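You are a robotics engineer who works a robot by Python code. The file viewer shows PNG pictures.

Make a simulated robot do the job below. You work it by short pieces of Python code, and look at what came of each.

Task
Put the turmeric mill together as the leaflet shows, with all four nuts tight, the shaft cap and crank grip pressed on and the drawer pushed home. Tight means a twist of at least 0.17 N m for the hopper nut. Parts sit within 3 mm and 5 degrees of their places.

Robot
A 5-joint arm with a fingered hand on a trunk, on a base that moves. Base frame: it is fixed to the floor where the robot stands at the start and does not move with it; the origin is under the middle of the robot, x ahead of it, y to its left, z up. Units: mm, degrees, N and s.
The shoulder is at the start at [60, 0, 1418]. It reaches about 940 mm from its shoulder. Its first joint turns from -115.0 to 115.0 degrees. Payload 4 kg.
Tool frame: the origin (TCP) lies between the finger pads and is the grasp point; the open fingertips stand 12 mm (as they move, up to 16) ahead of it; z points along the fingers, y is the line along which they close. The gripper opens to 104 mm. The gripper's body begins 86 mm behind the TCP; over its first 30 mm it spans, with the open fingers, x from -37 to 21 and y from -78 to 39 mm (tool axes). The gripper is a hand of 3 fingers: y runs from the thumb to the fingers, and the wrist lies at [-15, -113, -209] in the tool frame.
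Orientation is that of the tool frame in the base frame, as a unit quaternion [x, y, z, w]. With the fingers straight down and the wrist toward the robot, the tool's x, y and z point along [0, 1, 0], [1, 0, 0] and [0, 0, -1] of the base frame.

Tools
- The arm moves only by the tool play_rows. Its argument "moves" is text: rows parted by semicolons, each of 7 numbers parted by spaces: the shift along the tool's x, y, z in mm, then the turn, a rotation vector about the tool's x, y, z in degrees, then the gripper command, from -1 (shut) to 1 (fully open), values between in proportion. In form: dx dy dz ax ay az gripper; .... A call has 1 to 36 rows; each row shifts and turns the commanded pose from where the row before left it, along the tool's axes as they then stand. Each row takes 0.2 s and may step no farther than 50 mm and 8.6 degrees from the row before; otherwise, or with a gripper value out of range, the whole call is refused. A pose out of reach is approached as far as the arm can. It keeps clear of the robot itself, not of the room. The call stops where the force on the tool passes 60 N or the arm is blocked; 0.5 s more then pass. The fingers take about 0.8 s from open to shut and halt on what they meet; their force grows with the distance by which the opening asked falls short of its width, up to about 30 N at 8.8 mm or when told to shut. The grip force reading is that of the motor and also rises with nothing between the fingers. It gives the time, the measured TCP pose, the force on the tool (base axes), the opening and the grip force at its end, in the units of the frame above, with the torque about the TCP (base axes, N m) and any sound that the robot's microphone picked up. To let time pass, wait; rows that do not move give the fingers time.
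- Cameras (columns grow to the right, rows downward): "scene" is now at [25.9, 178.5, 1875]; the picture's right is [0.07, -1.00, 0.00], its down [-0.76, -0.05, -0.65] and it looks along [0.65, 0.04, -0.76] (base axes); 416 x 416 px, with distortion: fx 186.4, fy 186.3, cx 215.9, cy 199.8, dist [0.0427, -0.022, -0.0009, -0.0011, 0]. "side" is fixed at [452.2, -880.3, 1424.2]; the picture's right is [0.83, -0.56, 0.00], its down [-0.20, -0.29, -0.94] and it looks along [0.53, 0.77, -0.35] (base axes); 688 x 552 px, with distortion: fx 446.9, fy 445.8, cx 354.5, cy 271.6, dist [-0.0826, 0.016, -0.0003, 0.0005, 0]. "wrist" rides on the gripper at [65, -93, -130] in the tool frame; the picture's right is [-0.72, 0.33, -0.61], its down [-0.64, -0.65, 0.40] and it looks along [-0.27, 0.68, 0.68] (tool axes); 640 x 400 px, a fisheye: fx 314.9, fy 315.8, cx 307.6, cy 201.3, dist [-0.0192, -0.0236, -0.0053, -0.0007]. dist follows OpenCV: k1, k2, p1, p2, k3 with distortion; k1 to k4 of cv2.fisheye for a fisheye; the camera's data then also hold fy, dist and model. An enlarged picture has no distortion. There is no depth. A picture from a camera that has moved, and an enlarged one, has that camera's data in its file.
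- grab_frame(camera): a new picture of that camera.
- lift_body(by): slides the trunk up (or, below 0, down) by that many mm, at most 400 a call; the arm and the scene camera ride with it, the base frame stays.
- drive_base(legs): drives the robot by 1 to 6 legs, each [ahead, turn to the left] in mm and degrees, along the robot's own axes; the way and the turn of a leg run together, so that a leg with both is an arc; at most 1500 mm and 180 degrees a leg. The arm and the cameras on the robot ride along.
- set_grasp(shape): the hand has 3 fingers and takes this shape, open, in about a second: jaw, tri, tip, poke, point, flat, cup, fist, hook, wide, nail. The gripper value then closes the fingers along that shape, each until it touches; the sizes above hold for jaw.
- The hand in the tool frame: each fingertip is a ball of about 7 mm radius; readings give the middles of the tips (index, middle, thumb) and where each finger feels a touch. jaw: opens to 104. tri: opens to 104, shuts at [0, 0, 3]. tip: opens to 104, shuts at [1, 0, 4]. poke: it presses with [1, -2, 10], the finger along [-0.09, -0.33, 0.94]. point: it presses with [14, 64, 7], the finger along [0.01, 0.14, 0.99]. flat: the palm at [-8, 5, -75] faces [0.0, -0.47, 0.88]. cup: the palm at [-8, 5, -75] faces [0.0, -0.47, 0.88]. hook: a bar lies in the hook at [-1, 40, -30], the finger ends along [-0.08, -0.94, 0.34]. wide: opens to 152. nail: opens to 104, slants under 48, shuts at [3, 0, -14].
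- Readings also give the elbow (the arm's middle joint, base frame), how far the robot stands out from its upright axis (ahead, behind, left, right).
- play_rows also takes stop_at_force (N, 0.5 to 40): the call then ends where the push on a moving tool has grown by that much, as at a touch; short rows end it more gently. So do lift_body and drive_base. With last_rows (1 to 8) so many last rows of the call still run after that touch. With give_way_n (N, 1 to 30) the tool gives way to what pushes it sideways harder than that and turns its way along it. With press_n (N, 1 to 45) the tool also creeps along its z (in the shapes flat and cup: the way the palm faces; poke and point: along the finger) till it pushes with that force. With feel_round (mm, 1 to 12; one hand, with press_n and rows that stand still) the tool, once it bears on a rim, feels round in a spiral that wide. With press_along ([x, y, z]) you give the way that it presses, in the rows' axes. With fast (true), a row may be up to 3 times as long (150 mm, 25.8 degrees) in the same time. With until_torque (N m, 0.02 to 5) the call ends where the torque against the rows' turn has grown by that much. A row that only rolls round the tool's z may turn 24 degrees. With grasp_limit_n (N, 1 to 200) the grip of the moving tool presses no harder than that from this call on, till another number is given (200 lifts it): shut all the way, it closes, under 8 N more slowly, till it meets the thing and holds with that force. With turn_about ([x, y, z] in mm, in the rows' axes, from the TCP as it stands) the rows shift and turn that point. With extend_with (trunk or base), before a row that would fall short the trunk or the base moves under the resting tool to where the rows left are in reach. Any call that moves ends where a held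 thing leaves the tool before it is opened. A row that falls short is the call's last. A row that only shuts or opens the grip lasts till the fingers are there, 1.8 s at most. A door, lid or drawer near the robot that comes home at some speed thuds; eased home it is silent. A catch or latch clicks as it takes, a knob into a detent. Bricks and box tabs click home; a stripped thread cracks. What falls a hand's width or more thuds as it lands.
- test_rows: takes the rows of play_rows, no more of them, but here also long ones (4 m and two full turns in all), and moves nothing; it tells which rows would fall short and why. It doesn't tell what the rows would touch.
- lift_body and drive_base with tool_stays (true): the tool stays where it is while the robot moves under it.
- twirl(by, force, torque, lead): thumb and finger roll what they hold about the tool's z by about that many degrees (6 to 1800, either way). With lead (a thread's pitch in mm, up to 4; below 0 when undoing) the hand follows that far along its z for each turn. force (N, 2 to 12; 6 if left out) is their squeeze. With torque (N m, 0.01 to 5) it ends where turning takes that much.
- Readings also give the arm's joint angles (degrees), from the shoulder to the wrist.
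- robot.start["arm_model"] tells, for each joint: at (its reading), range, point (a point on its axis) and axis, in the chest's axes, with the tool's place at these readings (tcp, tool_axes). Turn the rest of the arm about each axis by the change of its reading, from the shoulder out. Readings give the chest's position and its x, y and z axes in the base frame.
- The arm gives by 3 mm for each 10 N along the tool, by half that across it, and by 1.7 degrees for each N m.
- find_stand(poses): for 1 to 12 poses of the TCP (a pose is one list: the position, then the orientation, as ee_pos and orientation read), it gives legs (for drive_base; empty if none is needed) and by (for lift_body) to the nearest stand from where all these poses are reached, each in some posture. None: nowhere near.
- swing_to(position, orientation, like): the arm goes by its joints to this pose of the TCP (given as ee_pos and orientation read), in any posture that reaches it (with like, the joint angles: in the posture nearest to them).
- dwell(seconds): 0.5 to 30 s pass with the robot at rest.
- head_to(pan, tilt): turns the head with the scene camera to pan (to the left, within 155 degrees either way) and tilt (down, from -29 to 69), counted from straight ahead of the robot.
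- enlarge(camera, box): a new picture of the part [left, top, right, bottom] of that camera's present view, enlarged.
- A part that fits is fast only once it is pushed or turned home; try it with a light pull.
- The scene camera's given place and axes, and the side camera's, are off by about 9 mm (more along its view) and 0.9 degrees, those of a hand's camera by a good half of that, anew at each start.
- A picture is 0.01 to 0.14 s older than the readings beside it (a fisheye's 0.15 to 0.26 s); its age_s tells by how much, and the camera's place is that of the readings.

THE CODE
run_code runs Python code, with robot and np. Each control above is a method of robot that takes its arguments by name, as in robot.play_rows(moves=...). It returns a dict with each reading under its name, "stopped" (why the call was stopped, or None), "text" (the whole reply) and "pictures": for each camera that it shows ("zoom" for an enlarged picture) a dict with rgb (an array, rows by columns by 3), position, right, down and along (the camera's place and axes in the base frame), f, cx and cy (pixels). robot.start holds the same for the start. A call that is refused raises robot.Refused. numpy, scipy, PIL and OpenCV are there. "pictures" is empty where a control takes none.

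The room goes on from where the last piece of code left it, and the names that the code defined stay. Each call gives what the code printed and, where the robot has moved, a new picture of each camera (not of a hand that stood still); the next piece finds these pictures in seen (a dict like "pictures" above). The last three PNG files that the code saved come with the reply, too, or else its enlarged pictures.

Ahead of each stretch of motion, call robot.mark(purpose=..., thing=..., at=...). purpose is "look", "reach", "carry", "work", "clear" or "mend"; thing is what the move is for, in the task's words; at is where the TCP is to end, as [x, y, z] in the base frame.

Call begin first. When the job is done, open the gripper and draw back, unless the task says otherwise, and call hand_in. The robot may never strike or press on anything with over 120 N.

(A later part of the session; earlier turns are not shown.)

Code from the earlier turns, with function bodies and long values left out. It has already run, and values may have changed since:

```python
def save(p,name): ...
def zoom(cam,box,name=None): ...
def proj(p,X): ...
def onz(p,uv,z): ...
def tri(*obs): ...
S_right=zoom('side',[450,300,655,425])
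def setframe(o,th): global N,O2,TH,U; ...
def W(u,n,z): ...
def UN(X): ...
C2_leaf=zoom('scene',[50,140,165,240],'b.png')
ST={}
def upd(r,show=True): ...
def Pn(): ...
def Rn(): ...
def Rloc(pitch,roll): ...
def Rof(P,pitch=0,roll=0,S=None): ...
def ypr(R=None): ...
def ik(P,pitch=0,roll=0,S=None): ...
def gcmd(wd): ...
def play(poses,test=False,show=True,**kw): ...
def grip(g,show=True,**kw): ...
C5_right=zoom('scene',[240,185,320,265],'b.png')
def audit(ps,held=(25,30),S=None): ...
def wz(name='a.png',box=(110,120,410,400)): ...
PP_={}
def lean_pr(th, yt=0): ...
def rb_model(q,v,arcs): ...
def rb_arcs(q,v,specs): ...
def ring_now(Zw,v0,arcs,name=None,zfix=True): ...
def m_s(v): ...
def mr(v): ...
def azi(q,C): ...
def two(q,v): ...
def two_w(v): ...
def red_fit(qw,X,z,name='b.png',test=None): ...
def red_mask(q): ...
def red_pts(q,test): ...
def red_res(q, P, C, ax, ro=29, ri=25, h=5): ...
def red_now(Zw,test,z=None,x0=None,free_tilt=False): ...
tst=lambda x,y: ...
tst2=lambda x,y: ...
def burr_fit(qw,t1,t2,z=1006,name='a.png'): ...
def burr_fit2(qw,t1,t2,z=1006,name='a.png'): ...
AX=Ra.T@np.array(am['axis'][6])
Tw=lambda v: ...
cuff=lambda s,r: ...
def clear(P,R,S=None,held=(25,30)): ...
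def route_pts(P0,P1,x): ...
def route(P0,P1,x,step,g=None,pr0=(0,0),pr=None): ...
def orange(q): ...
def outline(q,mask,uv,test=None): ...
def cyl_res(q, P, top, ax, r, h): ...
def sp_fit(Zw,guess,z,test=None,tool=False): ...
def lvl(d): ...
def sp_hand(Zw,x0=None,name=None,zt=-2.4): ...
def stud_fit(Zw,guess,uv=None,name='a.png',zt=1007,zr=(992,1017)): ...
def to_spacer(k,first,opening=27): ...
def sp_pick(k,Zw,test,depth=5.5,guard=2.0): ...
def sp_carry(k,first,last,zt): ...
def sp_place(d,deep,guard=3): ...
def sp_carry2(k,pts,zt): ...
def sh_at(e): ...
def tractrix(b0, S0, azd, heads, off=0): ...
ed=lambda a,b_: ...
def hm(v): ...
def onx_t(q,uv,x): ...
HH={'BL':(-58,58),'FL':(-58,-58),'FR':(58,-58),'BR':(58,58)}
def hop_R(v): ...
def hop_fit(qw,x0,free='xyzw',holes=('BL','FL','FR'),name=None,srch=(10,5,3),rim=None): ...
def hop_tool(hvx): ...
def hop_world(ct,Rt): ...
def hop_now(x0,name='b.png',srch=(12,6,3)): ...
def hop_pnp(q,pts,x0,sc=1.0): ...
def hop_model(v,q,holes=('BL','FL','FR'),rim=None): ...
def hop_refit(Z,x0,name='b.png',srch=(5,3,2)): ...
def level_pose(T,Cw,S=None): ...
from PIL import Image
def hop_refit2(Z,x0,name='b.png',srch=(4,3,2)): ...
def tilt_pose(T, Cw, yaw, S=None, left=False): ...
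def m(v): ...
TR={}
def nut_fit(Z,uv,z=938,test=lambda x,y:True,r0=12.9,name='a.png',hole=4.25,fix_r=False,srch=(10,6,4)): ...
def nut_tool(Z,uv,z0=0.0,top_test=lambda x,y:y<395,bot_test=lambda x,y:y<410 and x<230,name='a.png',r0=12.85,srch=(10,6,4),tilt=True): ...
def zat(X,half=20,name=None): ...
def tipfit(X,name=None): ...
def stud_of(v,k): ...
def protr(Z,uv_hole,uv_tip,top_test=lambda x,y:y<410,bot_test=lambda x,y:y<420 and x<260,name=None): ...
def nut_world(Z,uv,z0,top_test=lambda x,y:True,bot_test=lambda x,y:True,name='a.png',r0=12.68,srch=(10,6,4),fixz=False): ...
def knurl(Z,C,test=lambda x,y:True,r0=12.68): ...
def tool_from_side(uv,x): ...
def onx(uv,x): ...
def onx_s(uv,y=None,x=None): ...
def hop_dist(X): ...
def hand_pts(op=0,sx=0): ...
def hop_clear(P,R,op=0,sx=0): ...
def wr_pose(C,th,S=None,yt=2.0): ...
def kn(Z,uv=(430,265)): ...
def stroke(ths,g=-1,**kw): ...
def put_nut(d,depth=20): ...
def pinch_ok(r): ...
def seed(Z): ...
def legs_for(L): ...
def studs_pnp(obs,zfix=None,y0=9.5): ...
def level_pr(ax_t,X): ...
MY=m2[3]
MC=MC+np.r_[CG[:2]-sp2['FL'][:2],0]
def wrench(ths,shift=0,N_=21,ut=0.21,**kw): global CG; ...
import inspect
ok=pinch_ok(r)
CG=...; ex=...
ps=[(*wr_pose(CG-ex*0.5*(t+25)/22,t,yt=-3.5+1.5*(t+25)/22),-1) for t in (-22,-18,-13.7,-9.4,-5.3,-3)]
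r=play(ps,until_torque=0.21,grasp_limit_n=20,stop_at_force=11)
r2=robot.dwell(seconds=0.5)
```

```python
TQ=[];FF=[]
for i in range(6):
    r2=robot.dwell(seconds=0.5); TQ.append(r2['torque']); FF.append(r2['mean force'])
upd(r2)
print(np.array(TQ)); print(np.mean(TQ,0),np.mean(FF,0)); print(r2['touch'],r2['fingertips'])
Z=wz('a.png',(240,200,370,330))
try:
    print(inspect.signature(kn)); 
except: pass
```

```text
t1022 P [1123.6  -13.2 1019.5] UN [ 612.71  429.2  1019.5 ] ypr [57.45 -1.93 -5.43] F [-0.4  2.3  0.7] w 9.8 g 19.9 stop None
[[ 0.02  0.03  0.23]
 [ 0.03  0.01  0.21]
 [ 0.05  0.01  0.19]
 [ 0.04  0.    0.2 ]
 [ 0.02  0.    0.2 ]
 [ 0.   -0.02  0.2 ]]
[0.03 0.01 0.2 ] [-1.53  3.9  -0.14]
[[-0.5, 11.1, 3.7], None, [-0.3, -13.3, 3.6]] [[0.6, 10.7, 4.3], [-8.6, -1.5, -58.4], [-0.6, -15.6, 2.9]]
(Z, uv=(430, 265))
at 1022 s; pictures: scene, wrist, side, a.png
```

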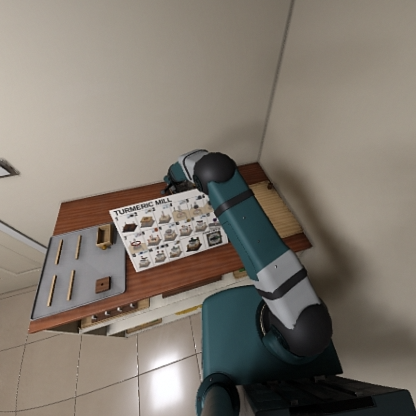

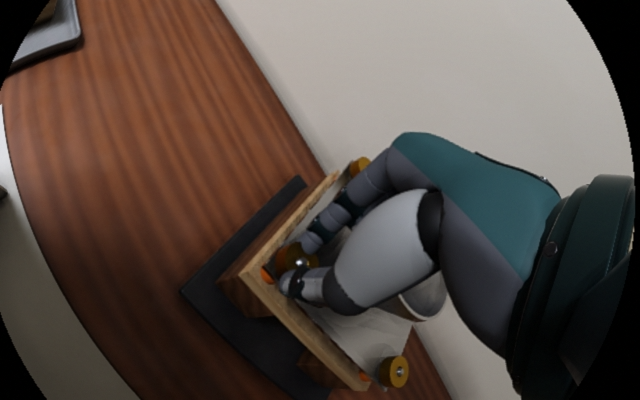

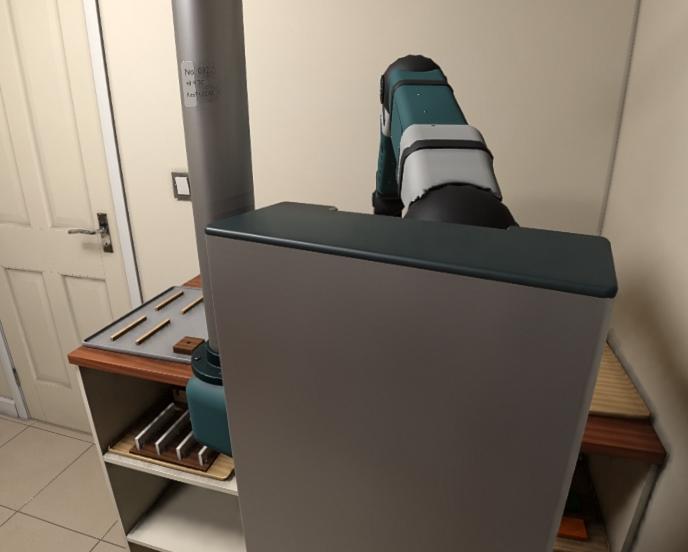

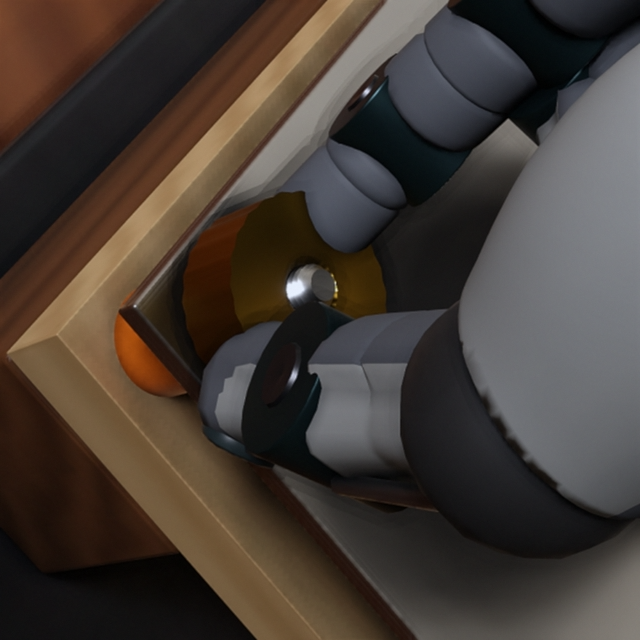

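```python
robot.mark(purpose='clear',thing='front-left hopper nut',at=[float(v) for v in Pn()])
r=grip(gcmd(32))
r2=robot.dwell(seconds=0.5); upd(r2); print(r2['torque'],r2['mean force'],r2['touch'])
W0=robot.grab_frame(camera='wrist')['pictures']['wrist']
Z=wz('a.png',(170,130,450,400))
print(MC,MY)
for k in range(4): print(k,UN(stud_of(np.r_[MC[:2],1022.6,MY],k)))
print(type(TR),list(TR.keys()))
print({k:(type(v)) for k,v in PP_.items()} if isinstance(PP_,dict) else PP_)
```

```text
t1023 P [1125.1  -14.7 1021.4] UN [ 614.82  429.34 1021.4 ] ypr [57.39 -1.82 -5.37] F [-0.4 -0.3  0. ] w 34.0 g 0.1 stop None
tips [[-0.4, 22.5, 3.8], [-7.5, -4.1, -47.8], [-0.6, -24.0, 3.7]] touch None
t1023 P [1125.1  -14.6 1021.4] UN [ 614.75  429.41 1021.4 ] ypr [57.39 -1.82 -5.37] F [ 0.1 -0.2 -0.7] w 33.2 g 0.0 stop None
Traceback (most recent call last):
  File "code373", line 3, in <module>
    r2=robot.dwell(seconds=0.5); upd(r2); print(r2['torque'],r2['mean force'],r2['touch'])
                                                                              ~~^^^^^^^^^
KeyError: 'touch'
at 1023 s; pictures: scene, wrist, side
```

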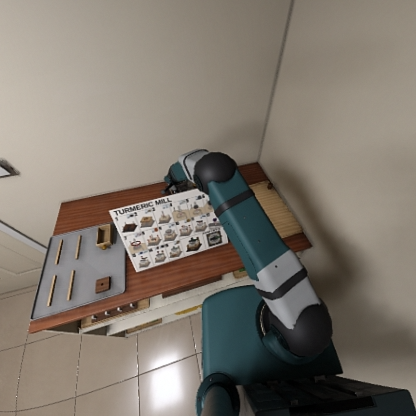

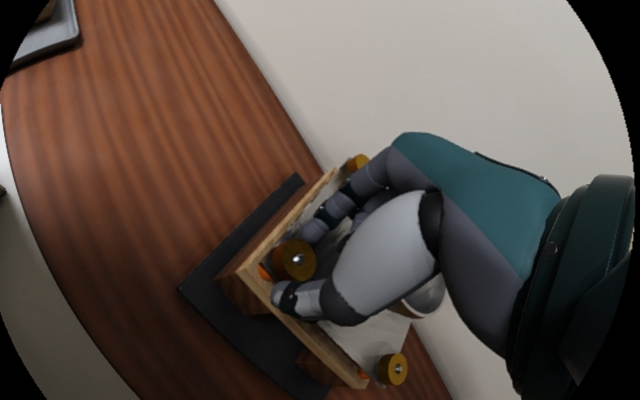

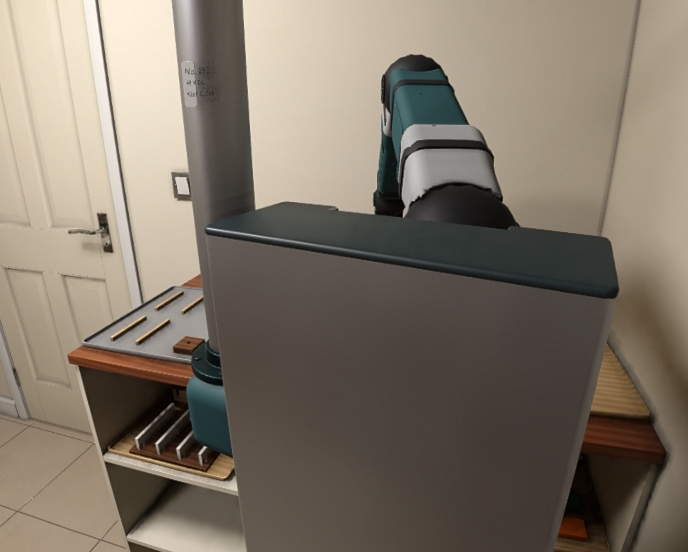

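```python
W0=robot.grab_frame(camera='wrist')['pictures']['wrist']
print(MC,MY)
for k in range(4): print(k,UN(stud_of(np.r_[MC[:2],1022.6,MY],k)))
print(list(TR.keys()))
print(PP_)
from PIL import Image
save(TR['bridge'],'a.png')
# leaflet pictures in the session?
import os,glob
print(sorted(glob.glob('*.png')))
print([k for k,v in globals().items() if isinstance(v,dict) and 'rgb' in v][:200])
```

```text
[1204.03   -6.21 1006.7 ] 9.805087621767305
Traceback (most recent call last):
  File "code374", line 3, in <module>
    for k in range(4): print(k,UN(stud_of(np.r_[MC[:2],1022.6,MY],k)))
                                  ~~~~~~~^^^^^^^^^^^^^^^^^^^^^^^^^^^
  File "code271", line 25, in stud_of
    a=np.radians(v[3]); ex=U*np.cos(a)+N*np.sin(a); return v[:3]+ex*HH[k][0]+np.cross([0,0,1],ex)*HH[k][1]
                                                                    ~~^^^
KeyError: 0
at 1023 s; pictures: none, as the robot has not moved
```

```python
print(HH)
for k in HH: print(k,UN(stud_of(np.r_[MC[:2],1022.6,MY],k)))
print(list(TR.keys()))
print(PP_)
save(TR['bridge'],'a.png')
import os,glob
print(sorted(glob.glob('*.png')))
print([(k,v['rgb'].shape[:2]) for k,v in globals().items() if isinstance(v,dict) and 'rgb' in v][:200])
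```

```text
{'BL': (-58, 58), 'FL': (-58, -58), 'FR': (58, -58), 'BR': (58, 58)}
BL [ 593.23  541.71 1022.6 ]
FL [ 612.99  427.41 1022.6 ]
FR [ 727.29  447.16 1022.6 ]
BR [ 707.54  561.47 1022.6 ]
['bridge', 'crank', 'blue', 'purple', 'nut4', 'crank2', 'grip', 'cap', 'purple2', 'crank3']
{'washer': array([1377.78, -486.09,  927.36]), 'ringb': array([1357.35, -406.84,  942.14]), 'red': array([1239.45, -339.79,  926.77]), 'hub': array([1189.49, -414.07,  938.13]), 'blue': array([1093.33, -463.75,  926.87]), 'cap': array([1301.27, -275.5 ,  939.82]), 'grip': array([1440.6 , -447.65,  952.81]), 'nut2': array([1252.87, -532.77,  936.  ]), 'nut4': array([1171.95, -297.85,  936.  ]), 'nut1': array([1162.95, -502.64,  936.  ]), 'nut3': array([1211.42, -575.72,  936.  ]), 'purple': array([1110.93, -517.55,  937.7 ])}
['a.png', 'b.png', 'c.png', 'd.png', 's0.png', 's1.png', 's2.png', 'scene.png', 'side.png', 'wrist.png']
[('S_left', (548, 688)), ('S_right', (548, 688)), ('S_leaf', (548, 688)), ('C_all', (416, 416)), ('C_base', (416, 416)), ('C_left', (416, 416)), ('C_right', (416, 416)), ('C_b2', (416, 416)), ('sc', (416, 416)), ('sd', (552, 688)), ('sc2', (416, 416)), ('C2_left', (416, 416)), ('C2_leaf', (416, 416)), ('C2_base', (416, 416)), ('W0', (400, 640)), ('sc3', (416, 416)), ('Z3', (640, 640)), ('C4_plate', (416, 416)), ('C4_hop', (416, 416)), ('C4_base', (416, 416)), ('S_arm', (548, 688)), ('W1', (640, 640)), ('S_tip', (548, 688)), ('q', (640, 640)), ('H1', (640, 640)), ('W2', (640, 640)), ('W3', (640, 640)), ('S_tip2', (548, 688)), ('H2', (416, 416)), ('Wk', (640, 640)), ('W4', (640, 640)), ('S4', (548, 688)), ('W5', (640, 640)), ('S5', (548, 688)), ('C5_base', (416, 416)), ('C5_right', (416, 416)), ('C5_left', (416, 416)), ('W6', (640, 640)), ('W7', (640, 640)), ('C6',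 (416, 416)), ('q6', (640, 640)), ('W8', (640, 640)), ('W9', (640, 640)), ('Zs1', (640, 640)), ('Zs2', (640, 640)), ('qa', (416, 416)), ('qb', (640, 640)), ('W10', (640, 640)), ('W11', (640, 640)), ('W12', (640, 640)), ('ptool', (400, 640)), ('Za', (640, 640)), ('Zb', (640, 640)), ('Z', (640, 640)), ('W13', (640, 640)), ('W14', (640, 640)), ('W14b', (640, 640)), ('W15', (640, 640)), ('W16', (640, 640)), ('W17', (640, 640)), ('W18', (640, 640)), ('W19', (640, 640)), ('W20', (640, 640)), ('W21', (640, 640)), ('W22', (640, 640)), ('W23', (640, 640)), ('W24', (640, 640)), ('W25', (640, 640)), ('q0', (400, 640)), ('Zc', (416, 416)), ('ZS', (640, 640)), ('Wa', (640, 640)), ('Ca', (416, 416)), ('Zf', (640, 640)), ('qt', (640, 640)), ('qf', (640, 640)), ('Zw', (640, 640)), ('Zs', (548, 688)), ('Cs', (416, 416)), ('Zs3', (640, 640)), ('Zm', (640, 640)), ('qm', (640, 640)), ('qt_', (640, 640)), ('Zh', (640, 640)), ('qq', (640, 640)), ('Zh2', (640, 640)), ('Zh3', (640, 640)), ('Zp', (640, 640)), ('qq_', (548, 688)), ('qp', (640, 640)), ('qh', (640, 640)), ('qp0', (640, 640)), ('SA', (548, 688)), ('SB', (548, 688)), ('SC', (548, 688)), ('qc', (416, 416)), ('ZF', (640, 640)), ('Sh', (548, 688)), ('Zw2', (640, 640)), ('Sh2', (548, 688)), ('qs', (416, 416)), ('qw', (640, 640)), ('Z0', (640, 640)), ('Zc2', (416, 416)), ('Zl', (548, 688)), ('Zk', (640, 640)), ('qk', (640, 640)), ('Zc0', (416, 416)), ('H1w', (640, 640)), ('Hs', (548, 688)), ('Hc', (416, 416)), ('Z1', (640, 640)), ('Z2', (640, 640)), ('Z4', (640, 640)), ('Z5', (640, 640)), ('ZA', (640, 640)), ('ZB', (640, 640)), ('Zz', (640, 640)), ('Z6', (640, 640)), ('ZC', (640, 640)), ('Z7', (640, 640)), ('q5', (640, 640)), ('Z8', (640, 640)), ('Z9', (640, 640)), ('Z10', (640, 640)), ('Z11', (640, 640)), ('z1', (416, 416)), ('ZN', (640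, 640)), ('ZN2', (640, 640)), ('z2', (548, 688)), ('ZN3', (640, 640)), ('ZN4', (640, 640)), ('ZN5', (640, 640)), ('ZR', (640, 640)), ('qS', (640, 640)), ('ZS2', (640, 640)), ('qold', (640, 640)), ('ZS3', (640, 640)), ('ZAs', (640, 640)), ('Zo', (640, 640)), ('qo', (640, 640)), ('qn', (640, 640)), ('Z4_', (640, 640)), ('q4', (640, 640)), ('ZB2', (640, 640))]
at 1023 s; pictures: a.png
```

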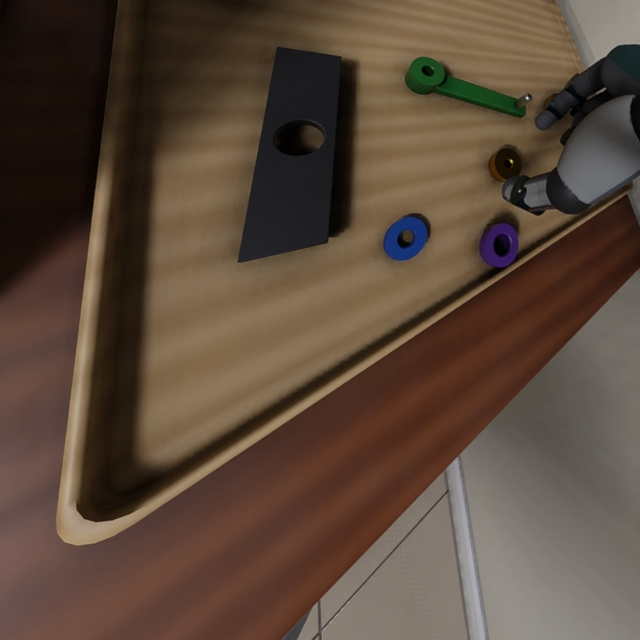

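```python
z=zoom('scene',(125,215,195,275),'a.png')
z2=zoom('scene',(165,205,235,275),'b.png')
save(C2_leaf,'c.png')
```

```text
at 1023 s; pictures: a.png, b.png, c.png
```

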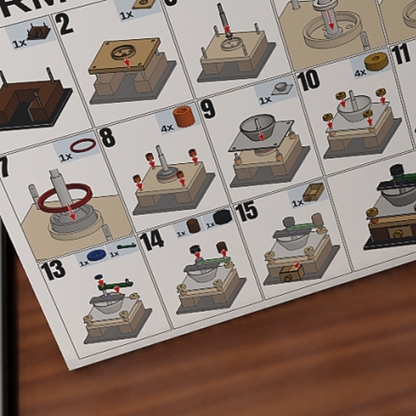

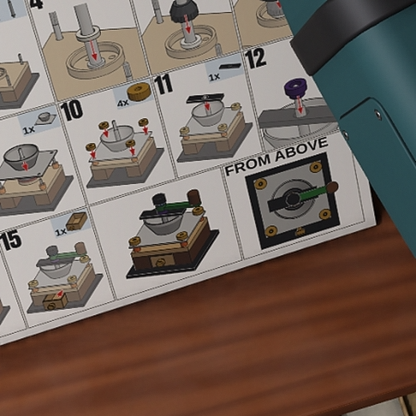

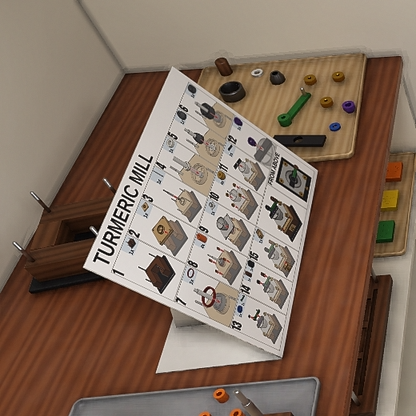

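```python
z=zoom('scene',(188,212,220,244),'a.png')
z2=zoom('scene',(198,225,228,255),'b.png')
z3=zoom('scene',(130,240,170,272),'c.png')
```

```text
at 1023 s; pictures: a.png, b.png, c.png
```

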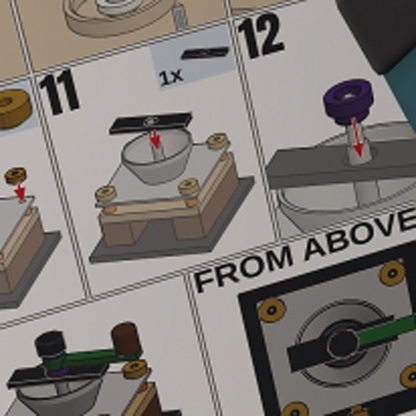

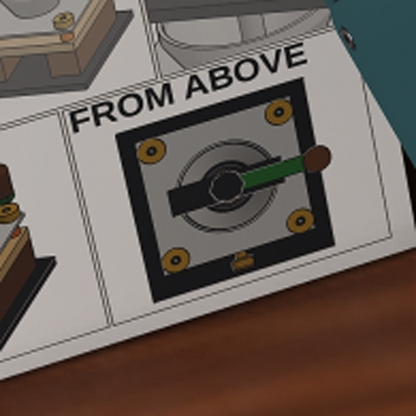

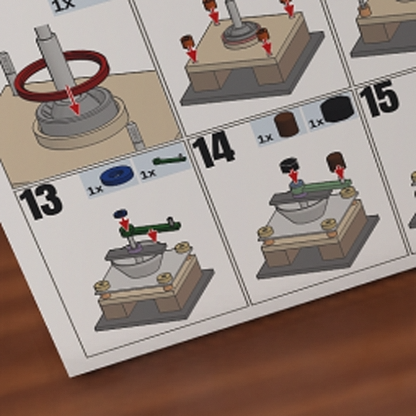

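```python
am=robot.start['arm_model']
print(am)
print(Rloc(0,0)); print(Rloc(10,0)); print(Rloc(0,30))
print(ik(W(888,172,940),0,0))
for p in (-20,0,20,30,40,45,50):
    try: print(p,ik(W(888,172,940),p,0), ik(W(660,494,1060),p,0))
    except Exception as e: print(p,e)
print(AX if 'AX' in globals() else None)
```

```text
{'at': [32.23, 96.53, 0.0, 133.4, 0.0, -115.17, 3.1], 'range': [[-112.0, 112.0], [-18.0, 155.0], [0.0, 0.0], [2.0, 147.0], [0.0, 0.0], [-115.0, 115.0], [-172.0, 172.0]], 'point': [[60.0, 0.0, -99.9], [60.0, 0.0, 0.1], [145.5, -54.0, -11.5], [341.6, -177.6, -75.7], [288.5, -144.1, -177.3], [132.4, -45.7, -332.6], [186.1, -79.6, -361.9]], 'axis': [[0.0, 0.0, -1.0], [0.5334, 0.8459, 0.0], [0.0, 0.0, 0.0], [0.5334, 0.8459, 0.0], [0.0, 0.0, 0.0], [0.5334, 0.8459, 0.0], [0.7681, -0.4843, -0.4188]], 'slides': [False, False, False, False, False, False, False], 'tcp': [310.0, -137.6, -462.4], 'tool_axes': [[0.5518, 0.8326, 0.0491], [0.7217, -0.5062, 0.4721], [0.4179, -0.225, -0.8802]]}
[[ 0.  1.  0.]
 [ 1.  0.  0.]
 [ 0.  0. -1.]]
[[ 0.    0.98  0.17]
 [ 1.    0.    0.  ]
 [ 0.    0.17 -0.98]]
[[ 0.4   0.91  0.06]
 [ 0.87 -0.4   0.3 ]
 [ 0.3  -0.06 -0.95]]
(array([ -0.36,  47.09, 135.61, -39.69]), np.float64(331.68089686582766))
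-20 (array([ -0.36,  44.89, 123.66,  -5.55]), np.float64(393.76750110647316)) (None, np.float64(706.9217212009954))
0 (array([ -0.36,  47.09, 135.61, -39.69]), np.float64(331.68089686582766)) (array([-23.35,  60.42,  63.57,  19.02]), np.float64(629.3391018150779))
20 (array([ -0.36,  58.79, 140.13, -75.93]), np.float64(307.214066115186)) (array([-23.35,  56.01,  82.83, -15.84]), np.float64(569.9862342399235))
30 (array([ -0.36,  67.01, 138.96, -92.98]), np.float64(313.57621440575576)) (array([-23.35,  57.2 ,  87.88, -32.08]), np.float64(551.6734728648998))
40 (array([  -0.36,   75.5 ,  135.6 , -108.1 ]), np.float64(331.72738518179494)) (array([-23.35,  60.25,  90.2 , -47.44]), np.float64(542.9308378517477))
45 (array([  -0.36,   79.58,  133.19, -114.77]), np.float64(344.54116106994223)) (array([-23.35,  62.37,  90.33, -54.7 ]), np.float64(542.4088326633208))
50 (array([  -0.36,   83.48,  130.37, -120.84]), np.float64(359.3934277019603)) (array([-23.35,  64.83,  89.79, -61.62]), np.float64(544.4868231526914))
[0.  0.6 0.8]
at 1023 s; pictures: none, as the robot has not moved
```

```python
import cv2
def crop(p,X,half,name,scale=None):
    uv=np.ravel(proj(p,X))[:2]; h,w=p['rgb'].shape[:2]
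    x0,y0=int(max(0,uv[0]-half)),int(max(0,uv[1]-half)); x1,y1=int(min(w,uv[0]+half)),int(min(h,uv[1]+half))
    im=p['rgb'][y0:y1,x0:x1].astype(float)
    im=255*(im/255)**0.55
    s=scale or 700/(2*half)
    Image.fromarray(cv2.resize(im.astype(np.uint8),None,fx=s,fy=s,interpolation=cv2.INTER_CUBIC)).save(name); return uv
XB=W(888.5,172,933)
print(crop(S_right,XB,110,'a.png'))
print(crop(TR['bridge'],XB,130,'b.png'))
print(crop(C5_right,XB,90,'c.png'))
q=TR['bridge']
for uv in [(140,470),(152,250),(155,120),(100,515),(300,425),(480,290),(112,100),(88,300)]:
    print(uv,UN(onz(q,uv,924.5)).round(0),UN(onz(q,uv,935)).round(0))
```

```text
[116.91 267.21]
[280.54 143.82]
[ 79.28 265.13]
(140, 470) [858.  74. 924.] [860.  77. 935.]
(152, 250) [854. 138. 924.] [857. 137. 935.]
(155, 120) [851. 190. 924.] [854. 186. 935.]
(100, 515) [852.  69. 924.] [854.  72. 935.]
(300, 425) [893.  60. 924.] [893.  64. 935.]
(480, 290) [974.  69. 924.] [970.  72. 935.]
(112, 100) [840. 200. 924.] [844. 195. 935.]
(88, 300) [843. 127. 924.] [847. 127. 935.]
at 1023 s; pictures: a.png, b.png, c.png
```

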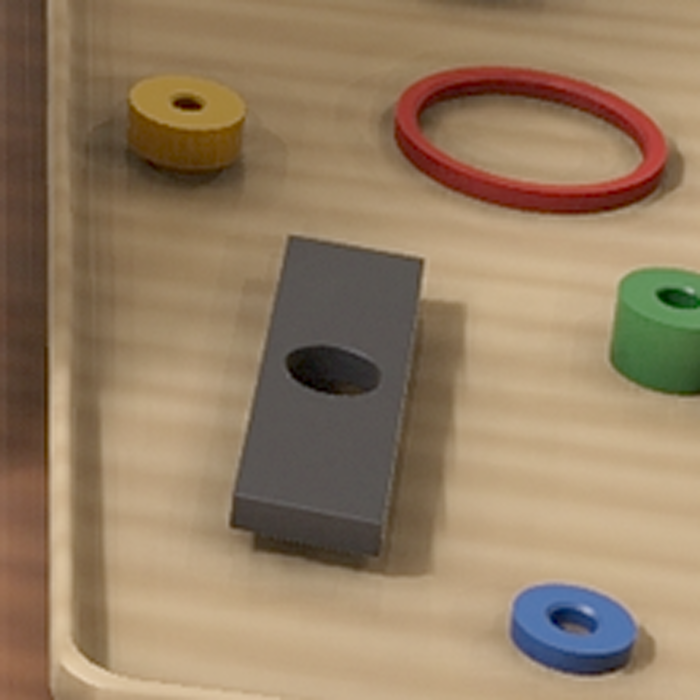

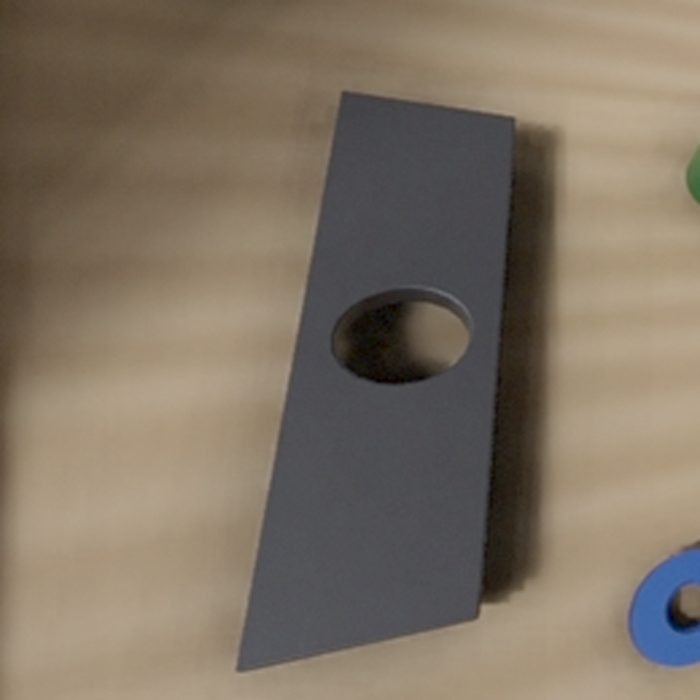

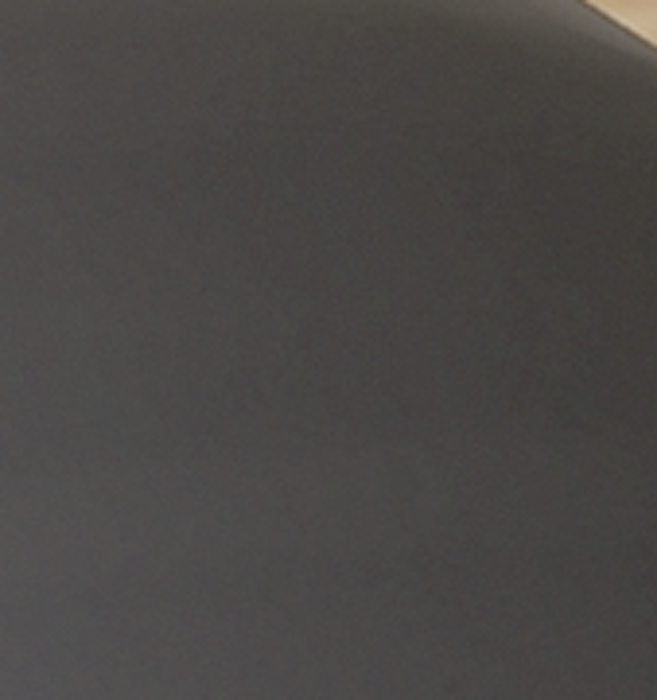

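```python
from scipy.interpolate import PchipInterpolator
from scipy.spatial.transform import Rotation as Rot
print(np.abs(Rof(Pn(),*ypr()[1:])-Rn()).max())
def path(wps,step=20,dang=4.0,ease=(True,True),start=None):
    """wps: (u,n,z,pitch,roll,g) ; returns poses from the present pose"""
    if start is None:
        y=ypr(); start=np.r_[UN(Pn()),y[1],y[2],ST['g']]
    A=np.array([start]+[list(w) for w in wps],float)
    d=np.sqrt((np.diff(A[:,:3],axis=0)**2).sum(1)+((np.diff(A[:,3:5],axis=0)*step/dang)**2).sum(1))+1e-6
    s=np.r_[0,np.cumsum(d)]
    f=PchipInterpolator(s,A,axis=0)
    ss=np.linspace(0,s[-1],800); B=f(ss)
    dd=np.sqrt((np.diff(B[:,:3],axis=0)**2).sum(1)+((np.diff(B[:,3:5],axis=0)*step/dang)**2).sum(1))
    L=np.r_[0,np.cumsum(dd)]
    n=max(1,int(np.ceil(L[-1]/step+0.5*ease[0]+0.5*ease[1])))
    w=np.ones(n)
    if n>2:
        if ease[0]: w[0]=0.5
        if ease[1]: w[-1]=0.5
    t=np.cumsum(w)/w.sum()*L[-1]
    out=[]
    for b in f(np.interp(t,L,ss)):
        P=W(*b[:3]); out.append((P,Rof(P,b[3],b[4]),float(np.clip(b[5],-1,1))))
    return out
def azU(v): return np.degrees(np.arctan2(v@N,v@U))
for P in (W(915,170,938),np.r_[MC[:2],1060]):
    for th in (-3,0,3):
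        p,r_=lean_pr(th); R=Rof(P,p,r_)
        print(UN(P).round(0),th,round(p,2),round(r_,2),'-x az',azU(-R[:,0]).round(2),'y az',azU(R[:,1]).round(2))
g0=ST['g'];gc=gcmd(1)
wps=[(616,427,1050,-1.5,-4,g0),(660,417,1094,0,0,g0),(770,432,1100,0,0,g0),(900,430,1095,0,0,gcmd(20)),(950,335,1040,0,0,gcmd(5)),(915,240,1000,0,0,gc),(890,215,990,0,0,gc)]
ps=path(wps,step=28)
print(len(ps)); print(audit(ps,held=(8,11)))
for p in ps: print(UN(p[0]).round(0),clear(p[0],p[1],held=(8,11)),np.round(hop_clear(p[0],p[1],32),1))
```

```text
0.00044481230838899766
[915. 170. 938.] -3 0.1 -4.98 -x az -11.03 y az 78.97
[915. 170. 938.] 0 0.0 0.0 -x az -15.43 y az 74.57
[915. 170. 938.] 3 0.1 4.98 -x az -19.83 y az 70.17
[ 660.  494. 1060.] -3 0.1 -4.98 -x az 15.48 y az 105.48
[ 660.  494. 1060.] 0 0.0 0.0 -x az 11.27 y az 101.27
[ 660.  494. 1060.] 3 0.1 4.98 -x az 7.06 y az 97.06
24
rows 24 leaflet gap 24 cam at [ 618.18  425.65 1058.39] D 353..587 wall 101
True
Traceback (most recent call last):
  File "code380", line 34, in <module>
    for p in ps: print(UN(p[0]).round(0),clear(p[0],p[1],held=(8,11)),np.round(hop_clear(p[0],p[1],32),1))
                                                                      ~~~~~~~~^^^^^^^^^^^^^^^^^^^^^^^^^^^
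numpy._core._exceptions._UFuncNoLoopError: ufunc 'multiply' did not contain a loop with signature matching types (dtype('<U32'), dtype('float64')) -> None
at 1023 s; pictures: none, as the robot has not moved
```

```python
wps=[(615,428,1050,-1.5,-4,g0),(660,417,1094,0,0,g0),(770,432,1100,0,0,g0),(900,430,1095,0,0,gcmd(20)),(955,335,1040,0,0,gcmd(5)),(925,245,1000,0,0,gc),(872,220,968,0,0,gc)]
ps=path(wps,step=28)
ok=audit(ps,held=(8,11))
print([ (np.round(clear(p[0],p[1],held=(8,11))[0]),clear(p[0],p[1],held=(8,11))[1]) if isinstance(clear(p[0],p[1],held=(8,11)),tuple) else clear(p[0],p[1],held=(8,11)) for p in ps])
if ok:
    robot.mark(purpose='reach',thing='black bridge',at=[float(v) for v in W(868,220,938)])
    r=play(ps+[ps[-1]]*2,grasp_limit_n=6); print(r['fingertips'])
    W0=robot.grab_frame(camera='wrist')['pictures']['wrist']
    Z=zat(W(888,172,935),75,'a.png')
```

```text
rows 25 leaflet gap 25 cam at [ 616.89  426.78 1058.63] D 362..587 wall 101
[(np.float64(26.0), 'cam'), (np.float64(25.0), 'cam'), (np.float64(30.0), 'cam'), (np.float64(38.0), 'cam'), (np.float64(43.0), 'cam'), (np.float64(48.0), 'cam'), (np.float64(53.0), 'cam'), (np.float64(57.0), 'cam'), (np.float64(59.0), 'cam'), (np.float64(60.0), 'cam'), (np.float64(61.0), 'cam'), (np.float64(62.0), 'cam'), (np.float64(62.0), 'cam'), (np.float64(60.0), 'cam'), (np.float64(48.0), 'cam'), (np.float64(40.0), 'cam'), (np.float64(38.0), 'cam'), (np.float64(42.0), 'cam'), (np.float64(44.0), 'cam'), (np.float64(49.0), 'cam'), (np.float64(56.0), 'cam'), (np.float64(62.0), 'cam'), (np.float64(66.0), 'cam'), (np.float64(54.0), 'thumb'), (np.float64(44.0), 'thumb')]
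t1029 P [1136.5 -346.7  968.5] UN [872.66 219.88 968.5 ] ypr [32.56 -0.04 -0.26] F [ 0.  -0.5  0.2] w 0.0 g 5.9 stop None
[[1.7, 3.9, 3.8], [-7.8, -2.6, -53.6], [-0.6, -6.3, 2.7]]
at 1029 s; pictures: scene, wrist, side, a.png
```

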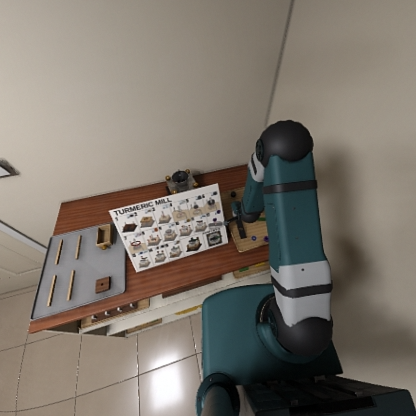

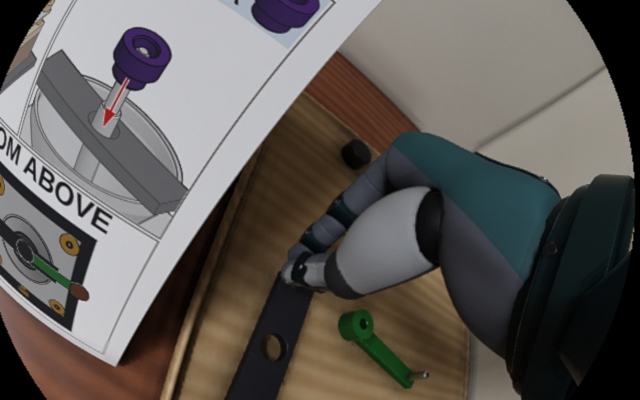

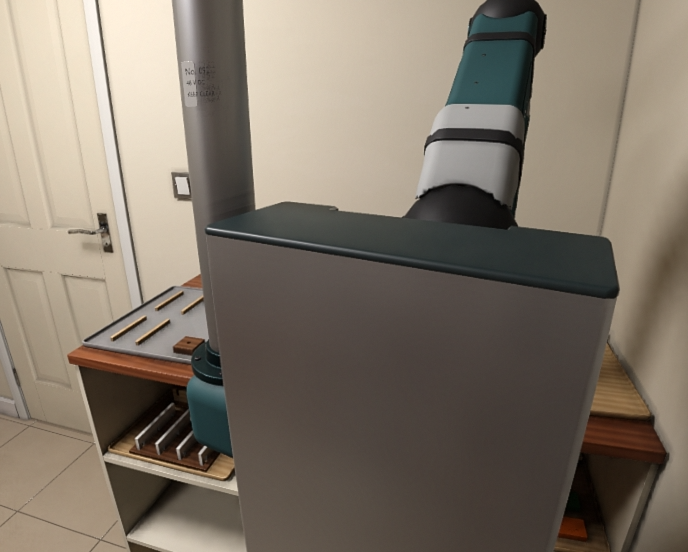

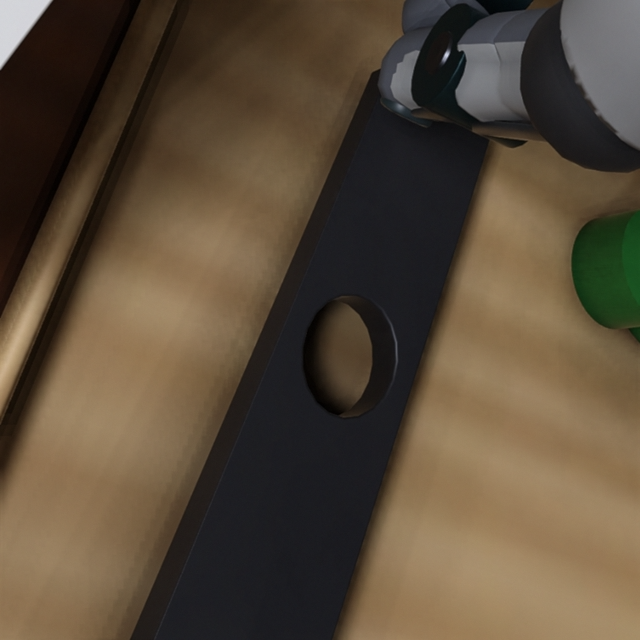

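```python
ZL=wz('b.png',(10,20,230,240))
ZB_=wz('c.png',(170,220,400,400))
ZBr=Z
for nm,uv in dict(FLtop=(379,71),Ltop1=(160,635),Rtop=(487,143),Rtop2=(336,635),hole=(351,357)).items():
    print(nm,UN(onz(Z,uv,936.5)).round(1))
print('rim',[UN(onz(Z,uv,934)).round(1) for uv in [(20,370),(100,170),(165,25)]])
```

```text
FLtop [879.1 225.3 936.5]
Ltop1 [872.6 135.7 936.5]
Rtop [907.5 223.5 936.5]
Rtop2 [900.1 141.3 936.5]
hole [890.  176.8 936.5]
rim [array([840.3, 158.8, 934. ]), array([838.4, 187.4, 934. ]), array([837.8, 213.7, 934. ])]
at 1029 s; pictures: b.png, c.png
```

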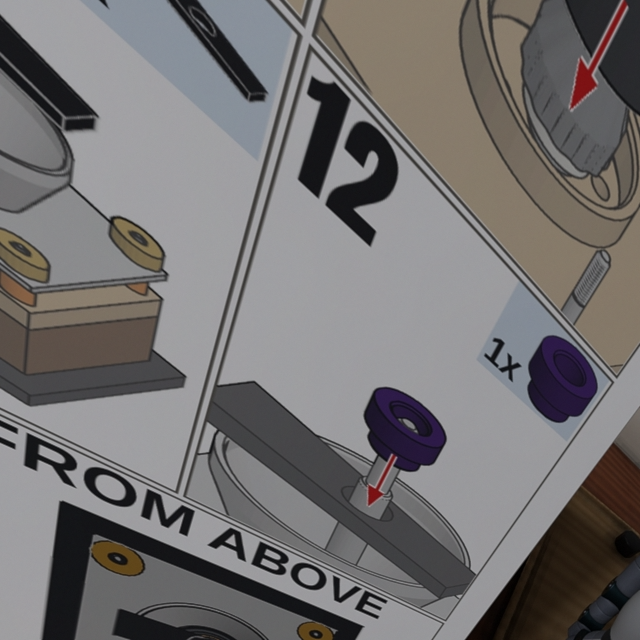

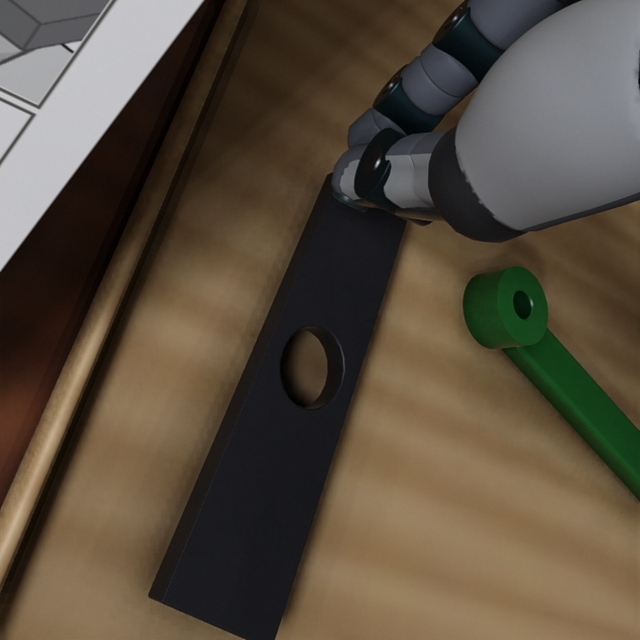

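```python
PL=np.array([884.6,133.2])
def ball_tcp(bu,bn,z,bt):
    P=W(bu,bn,z)
    for i in range(3):
        R=Rof(P,0,0); o=R@np.array([bt[0],bt[1],0]); P=W(bu,bn,z)-o
    return UN(P)
TH_=(-0.6,-6.3); IX_=(1.7,3.9)
def arc1(A,rho=68,off=21):
    a=np.radians(A); return PL+rho*np.array([np.sin(a),np.cos(a)])+off*np.array([-np.cos(a),np.sin(a)])
b0=arc1(5,off=27)
w0=[(*ball_tcp(*b0,950,TH_),0,0,gc),(*ball_tcp(*b0,938.5,TH_),0,0,gc)]
ps0=path(w0,step=10,ease=(True,True))
w1=[(*ball_tcp(*arc1(A),938.5,TH_),0,0,gc) for A in np.linspace(5,72,8)]
ps1=path(w1,step=7,start=np.array(w0[-1]))
print(len(ps0),len(ps1),audit(ps0+ps1,held=(8,11)))
print([UN(p[0]).round(0).tolist() for p in ps0+ps1])
robot.mark(purpose='work',thing='black bridge (swivel it on the tray)',at=[float(v) for v in ps1[-1][0]])
r=play(ps0+ps1+[ps1[-1]]*2,stop_at_force=6)
W0=robot.grab_frame(camera='wrist')['pictures']['wrist']
Z=zat(W(920,150,935),80,'a.png')
```

```text
rows 19 leaflet gap 36 thumb at [863.95 209.71 951.72] D 351..367 wall 221
5 14 True
[[870.0, 217.0, 966.0], [866.0, 212.0, 960.0], [864.0, 210.0, 952.0], [864.0, 210.0, 943.0], [864.0, 210.0, 938.0], [867.0, 209.0, 938.0], [874.0, 210.0, 938.0], [881.0, 211.0, 938.0], [888.0, 210.0, 938.0], [895.0, 210.0, 938.0], [902.0, 209.0, 938.0], [909.0, 207.0, 938.0], [915.0, 204.0, 938.0], [921.0, 201.0, 938.0], [927.0, 197.0, 938.0], [933.0, 193.0, 938.0], [938.0, 188.0, 938.0], [942.0, 183.0, 938.0], [944.0, 180.0, 938.0]]
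t1035 P [1154.8 -427.1  938.5] UN [945.3  180.87 938.5 ] ypr [22.26  0.1   0.11] F [-1.1  0.7 -0.2] w 0.0 g 6.3 stop None
at 1036 s; pictures: scene, wrist, side, a.png
```

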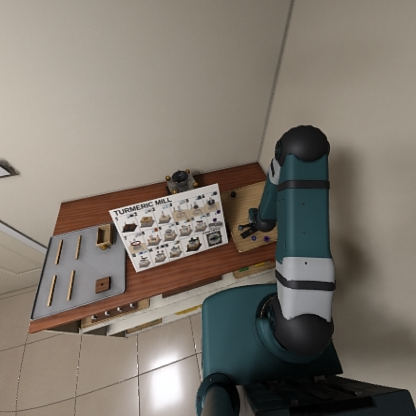

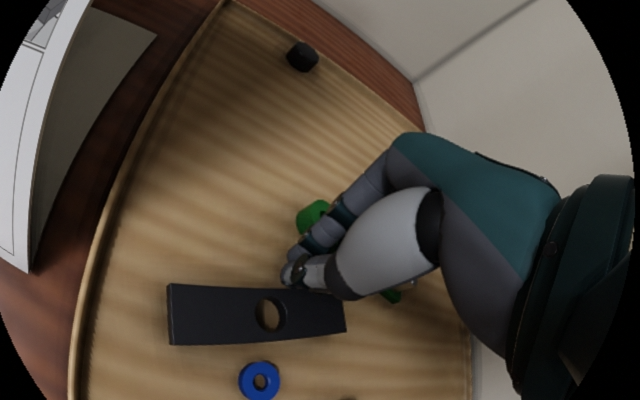

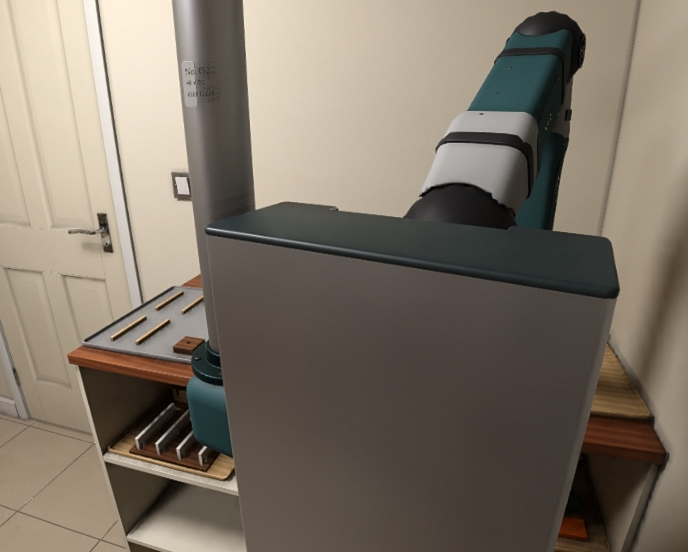

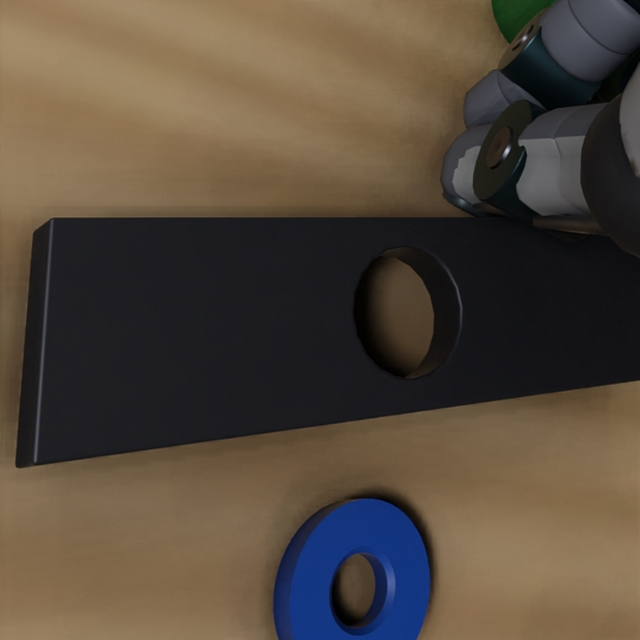

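```python
c1=UN(onz(Z,(52,219),936.5)); c2=UN(onz(Z,(36,464),936.5)); e1=UN(onz(Z,(430,217),936.5)); e2=UN(onz(Z,(635,381),936.5)); hc=UN(onz(Z,(408,312),936.5))
print(c1,c2,e1,e2,hc,np.linalg.norm(c1-c2))
for a,b in ((c1,e1),(c2,e2)): print(np.degrees(np.arctan2(b[0]-a[0],b[1]-a[1])))
for uv in [(171,284),(170,344),(346,332)]: print(UN(onz(W0,uv,936.5)))
print('blue',UN(onz(Z,(358,590),930)))
ZBr2=Z
Zb=zat(W(932.5,110.5,928),22,'b.png'); TR['blue2']=Zb
```

```text
[878.7  148.38 936.5 ] [885.6  123.01 936.5 ] [931.07 162.48 936.5 ] [974.17 146.4  936.5 ] [929.52 148.12 936.5 ] 26.294420812478563
74.93135382335328
75.20387096440982
[878.87 148.09 936.5 ]
[883.74 122.97 936.5 ]
[979.49 148.17 936.5 ]
blue [931.61 114.4  930.  ]
at 1038 s; pictures: b.png
```

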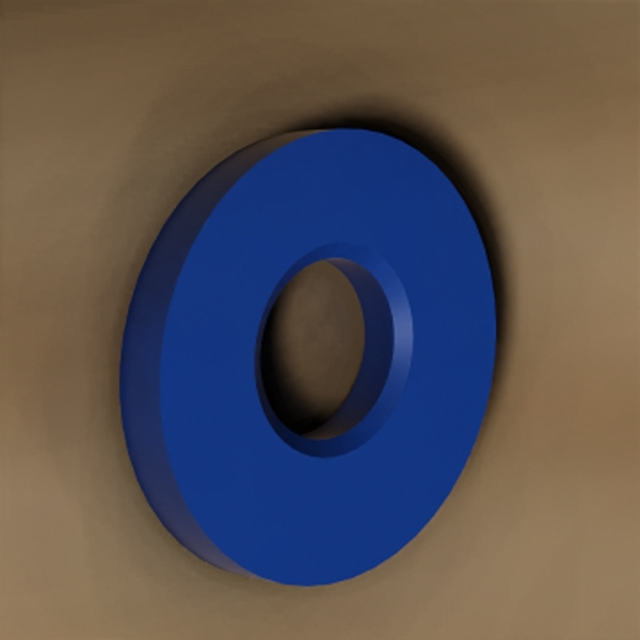

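```python
crop(ZB_,W(876,122,936),60,'a.png'); crop(ZBr,W(879,225,936),60,'b.png')
q=TR['bridge']
print(np.ravel(proj(ZB_,W(876,122,936))),np.ravel(proj(ZBr,W(879,225,936))))
s=700/260; o=np.array([150,13])
NL=o+np.array([238,671])/s; NR=o+np.array([479,618])/s; FLc=o+np.array([343,92])/s; FRc=o+np.array([514,118])/s; HC=o+np.array([402,337])/s
print(NL,NR,FLc,FRc)
try:
    print('hole',tri((q,HC),(ZBr,(351,357))))
    print(UN(tri((q,HC),(ZBr,(351,357)))[0]))
except Exception as e: print(e)
for z in (933,936.5,940):
    C=[UN(onz(q,c,z))[:2] for c in (NL,NR,FLc,FRc)]
    print(z,np.round(C,1).tolist(),np.linalg.norm(C[0]-C[1]),np.linalg.norm(C[2]-C[3]),np.linalg.norm(C[0]-C[2]),np.linalg.norm(C[1]-C[3]), UN(onz(q,HC,z))[:2],UN(onz(ZBr,(351,357),z))[:2])
```

```text
[167.91 651.31] [376.86  73.04]
[238.4  262.23] [327.91 242.54] [277.4   47.17] [340.91  56.83]
hole (array([1119.36, -391.41,  926.94]), [1.6, 1.6])
[895.11 177.59 926.94]
933 [[876.8, 125.1], [903.9, 122.1], [887.4, 226.0], [914.1, 223.1]] 27.202295466657766 26.90412571887322 101.53640469881721 101.49150099363332 [895.06 174.  ] [892.01 177.7 ]
936.5 [[877.3, 125.0], [903.7, 122.1], [887.6, 223.8], [913.8, 220.9]] 26.624927157783844 26.333086058375518 99.38129604844828 99.3373454237257 [895.12 172.88] [889.95 176.84]
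940 [[877.7, 124.9], [903.6, 122.1], [887.8, 221.6], [913.4, 218.8]] 26.04755884890997 25.762046397877874 97.226187398079 97.18318985381865 [895.19 171.76] [887.9  175.97]
at 1038 s; pictures: a.png, b.png
```

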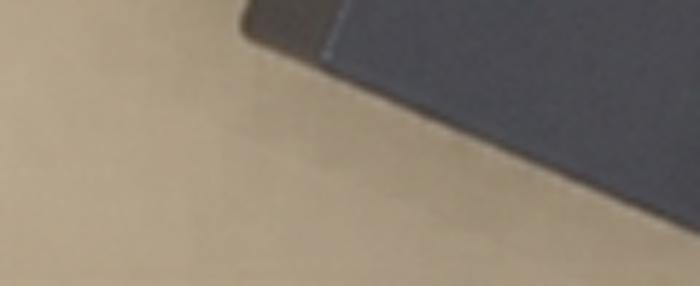

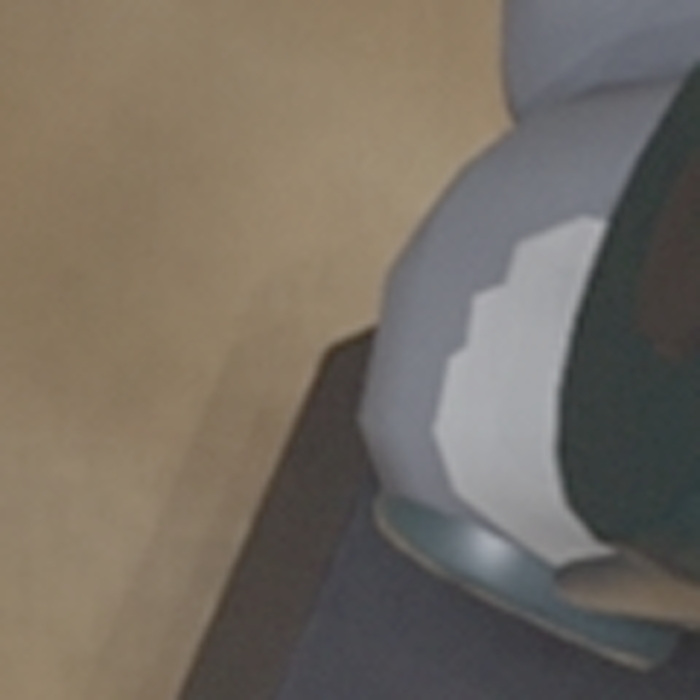

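```python
print('hub',UN(onz(ZB_,(523,305),941)))
PF=np.array([966.2,157.9])
def arc2(A,rho=74,off=20):
    a=np.radians(A); return PF-rho*np.array([np.sin(a),np.cos(a)])+off*np.array([np.cos(a),-np.sin(a)])
b0=arc2(75,off=26); t0=ball_tcp(*b0,938.5,IX_); c=UN(Pn())
w0=[(c[0]-1,c[1]+2,949,0,0,gc),(c[0]-12,c[1]-14,958,0,0,gc),(t0[0]+8,t0[1]+12,958,0,0,gc),(t0[0],t0[1],948,0,0,gc),(*t0,0,0,gc)]
ps0=path(w0,step=12)
w1=[(*ball_tcp(*arc2(A),938.5,IX_),0,0,gc) for A in np.linspace(75,106.5,6)]
ps1=path(w1,step=7,start=np.array(w0[-1]))
print(len(ps0),len(ps1),audit(ps0+ps1,held=(8,11)))
print([UN(p[0]).round(0).tolist() for p in ps0+ps1])
robot.mark(purpose='work',thing='black bridge (swivel it on the tray)',at=[float(v) for v in ps1[-1][0]])
r=play(ps0+ps1+[ps1[-1]]*2,stop_at_force=6)
W0=robot.grab_frame(camera='wrist')['pictures']['wrist']
Z=zat(W(925,172,935),80,'a.png')
```

```text
hub [954.8  216.73 941.  ]
rows 19 leaflet gap 60 thumb at [890.38 155.57 938.5 ] D 277..351 wall 221
11 8 True
[[945.0, 182.0, 944.0], [942.0, 180.0, 953.0], [936.0, 171.0, 957.0], [930.0, 162.0, 958.0], [925.0, 152.0, 958.0], [920.0, 141.0, 958.0], [915.0, 131.0, 958.0], [910.0, 121.0, 958.0], [904.0, 113.0, 954.0], [902.0, 109.0, 944.0], [902.0, 109.0, 938.0], [901.0, 113.0, 938.0], [899.0, 119.0, 938.0], [896.0, 125.0, 938.0], [893.0, 132.0, 938.0], [892.0, 138.0, 938.0], [891.0, 145.0, 938.0], [890.0, 152.0, 938.0], [890.0, 156.0, 938.0]]
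t1046 P [1097.1 -401.2  939.6] UN [887.88 154.37 939.6 ] ypr [28.69 -0.21  0.23] F [0.1 0.4 0.7] w 0.0 g 6.5 stop None
at 1047 s; pictures: scene, wrist, side, a.png
```

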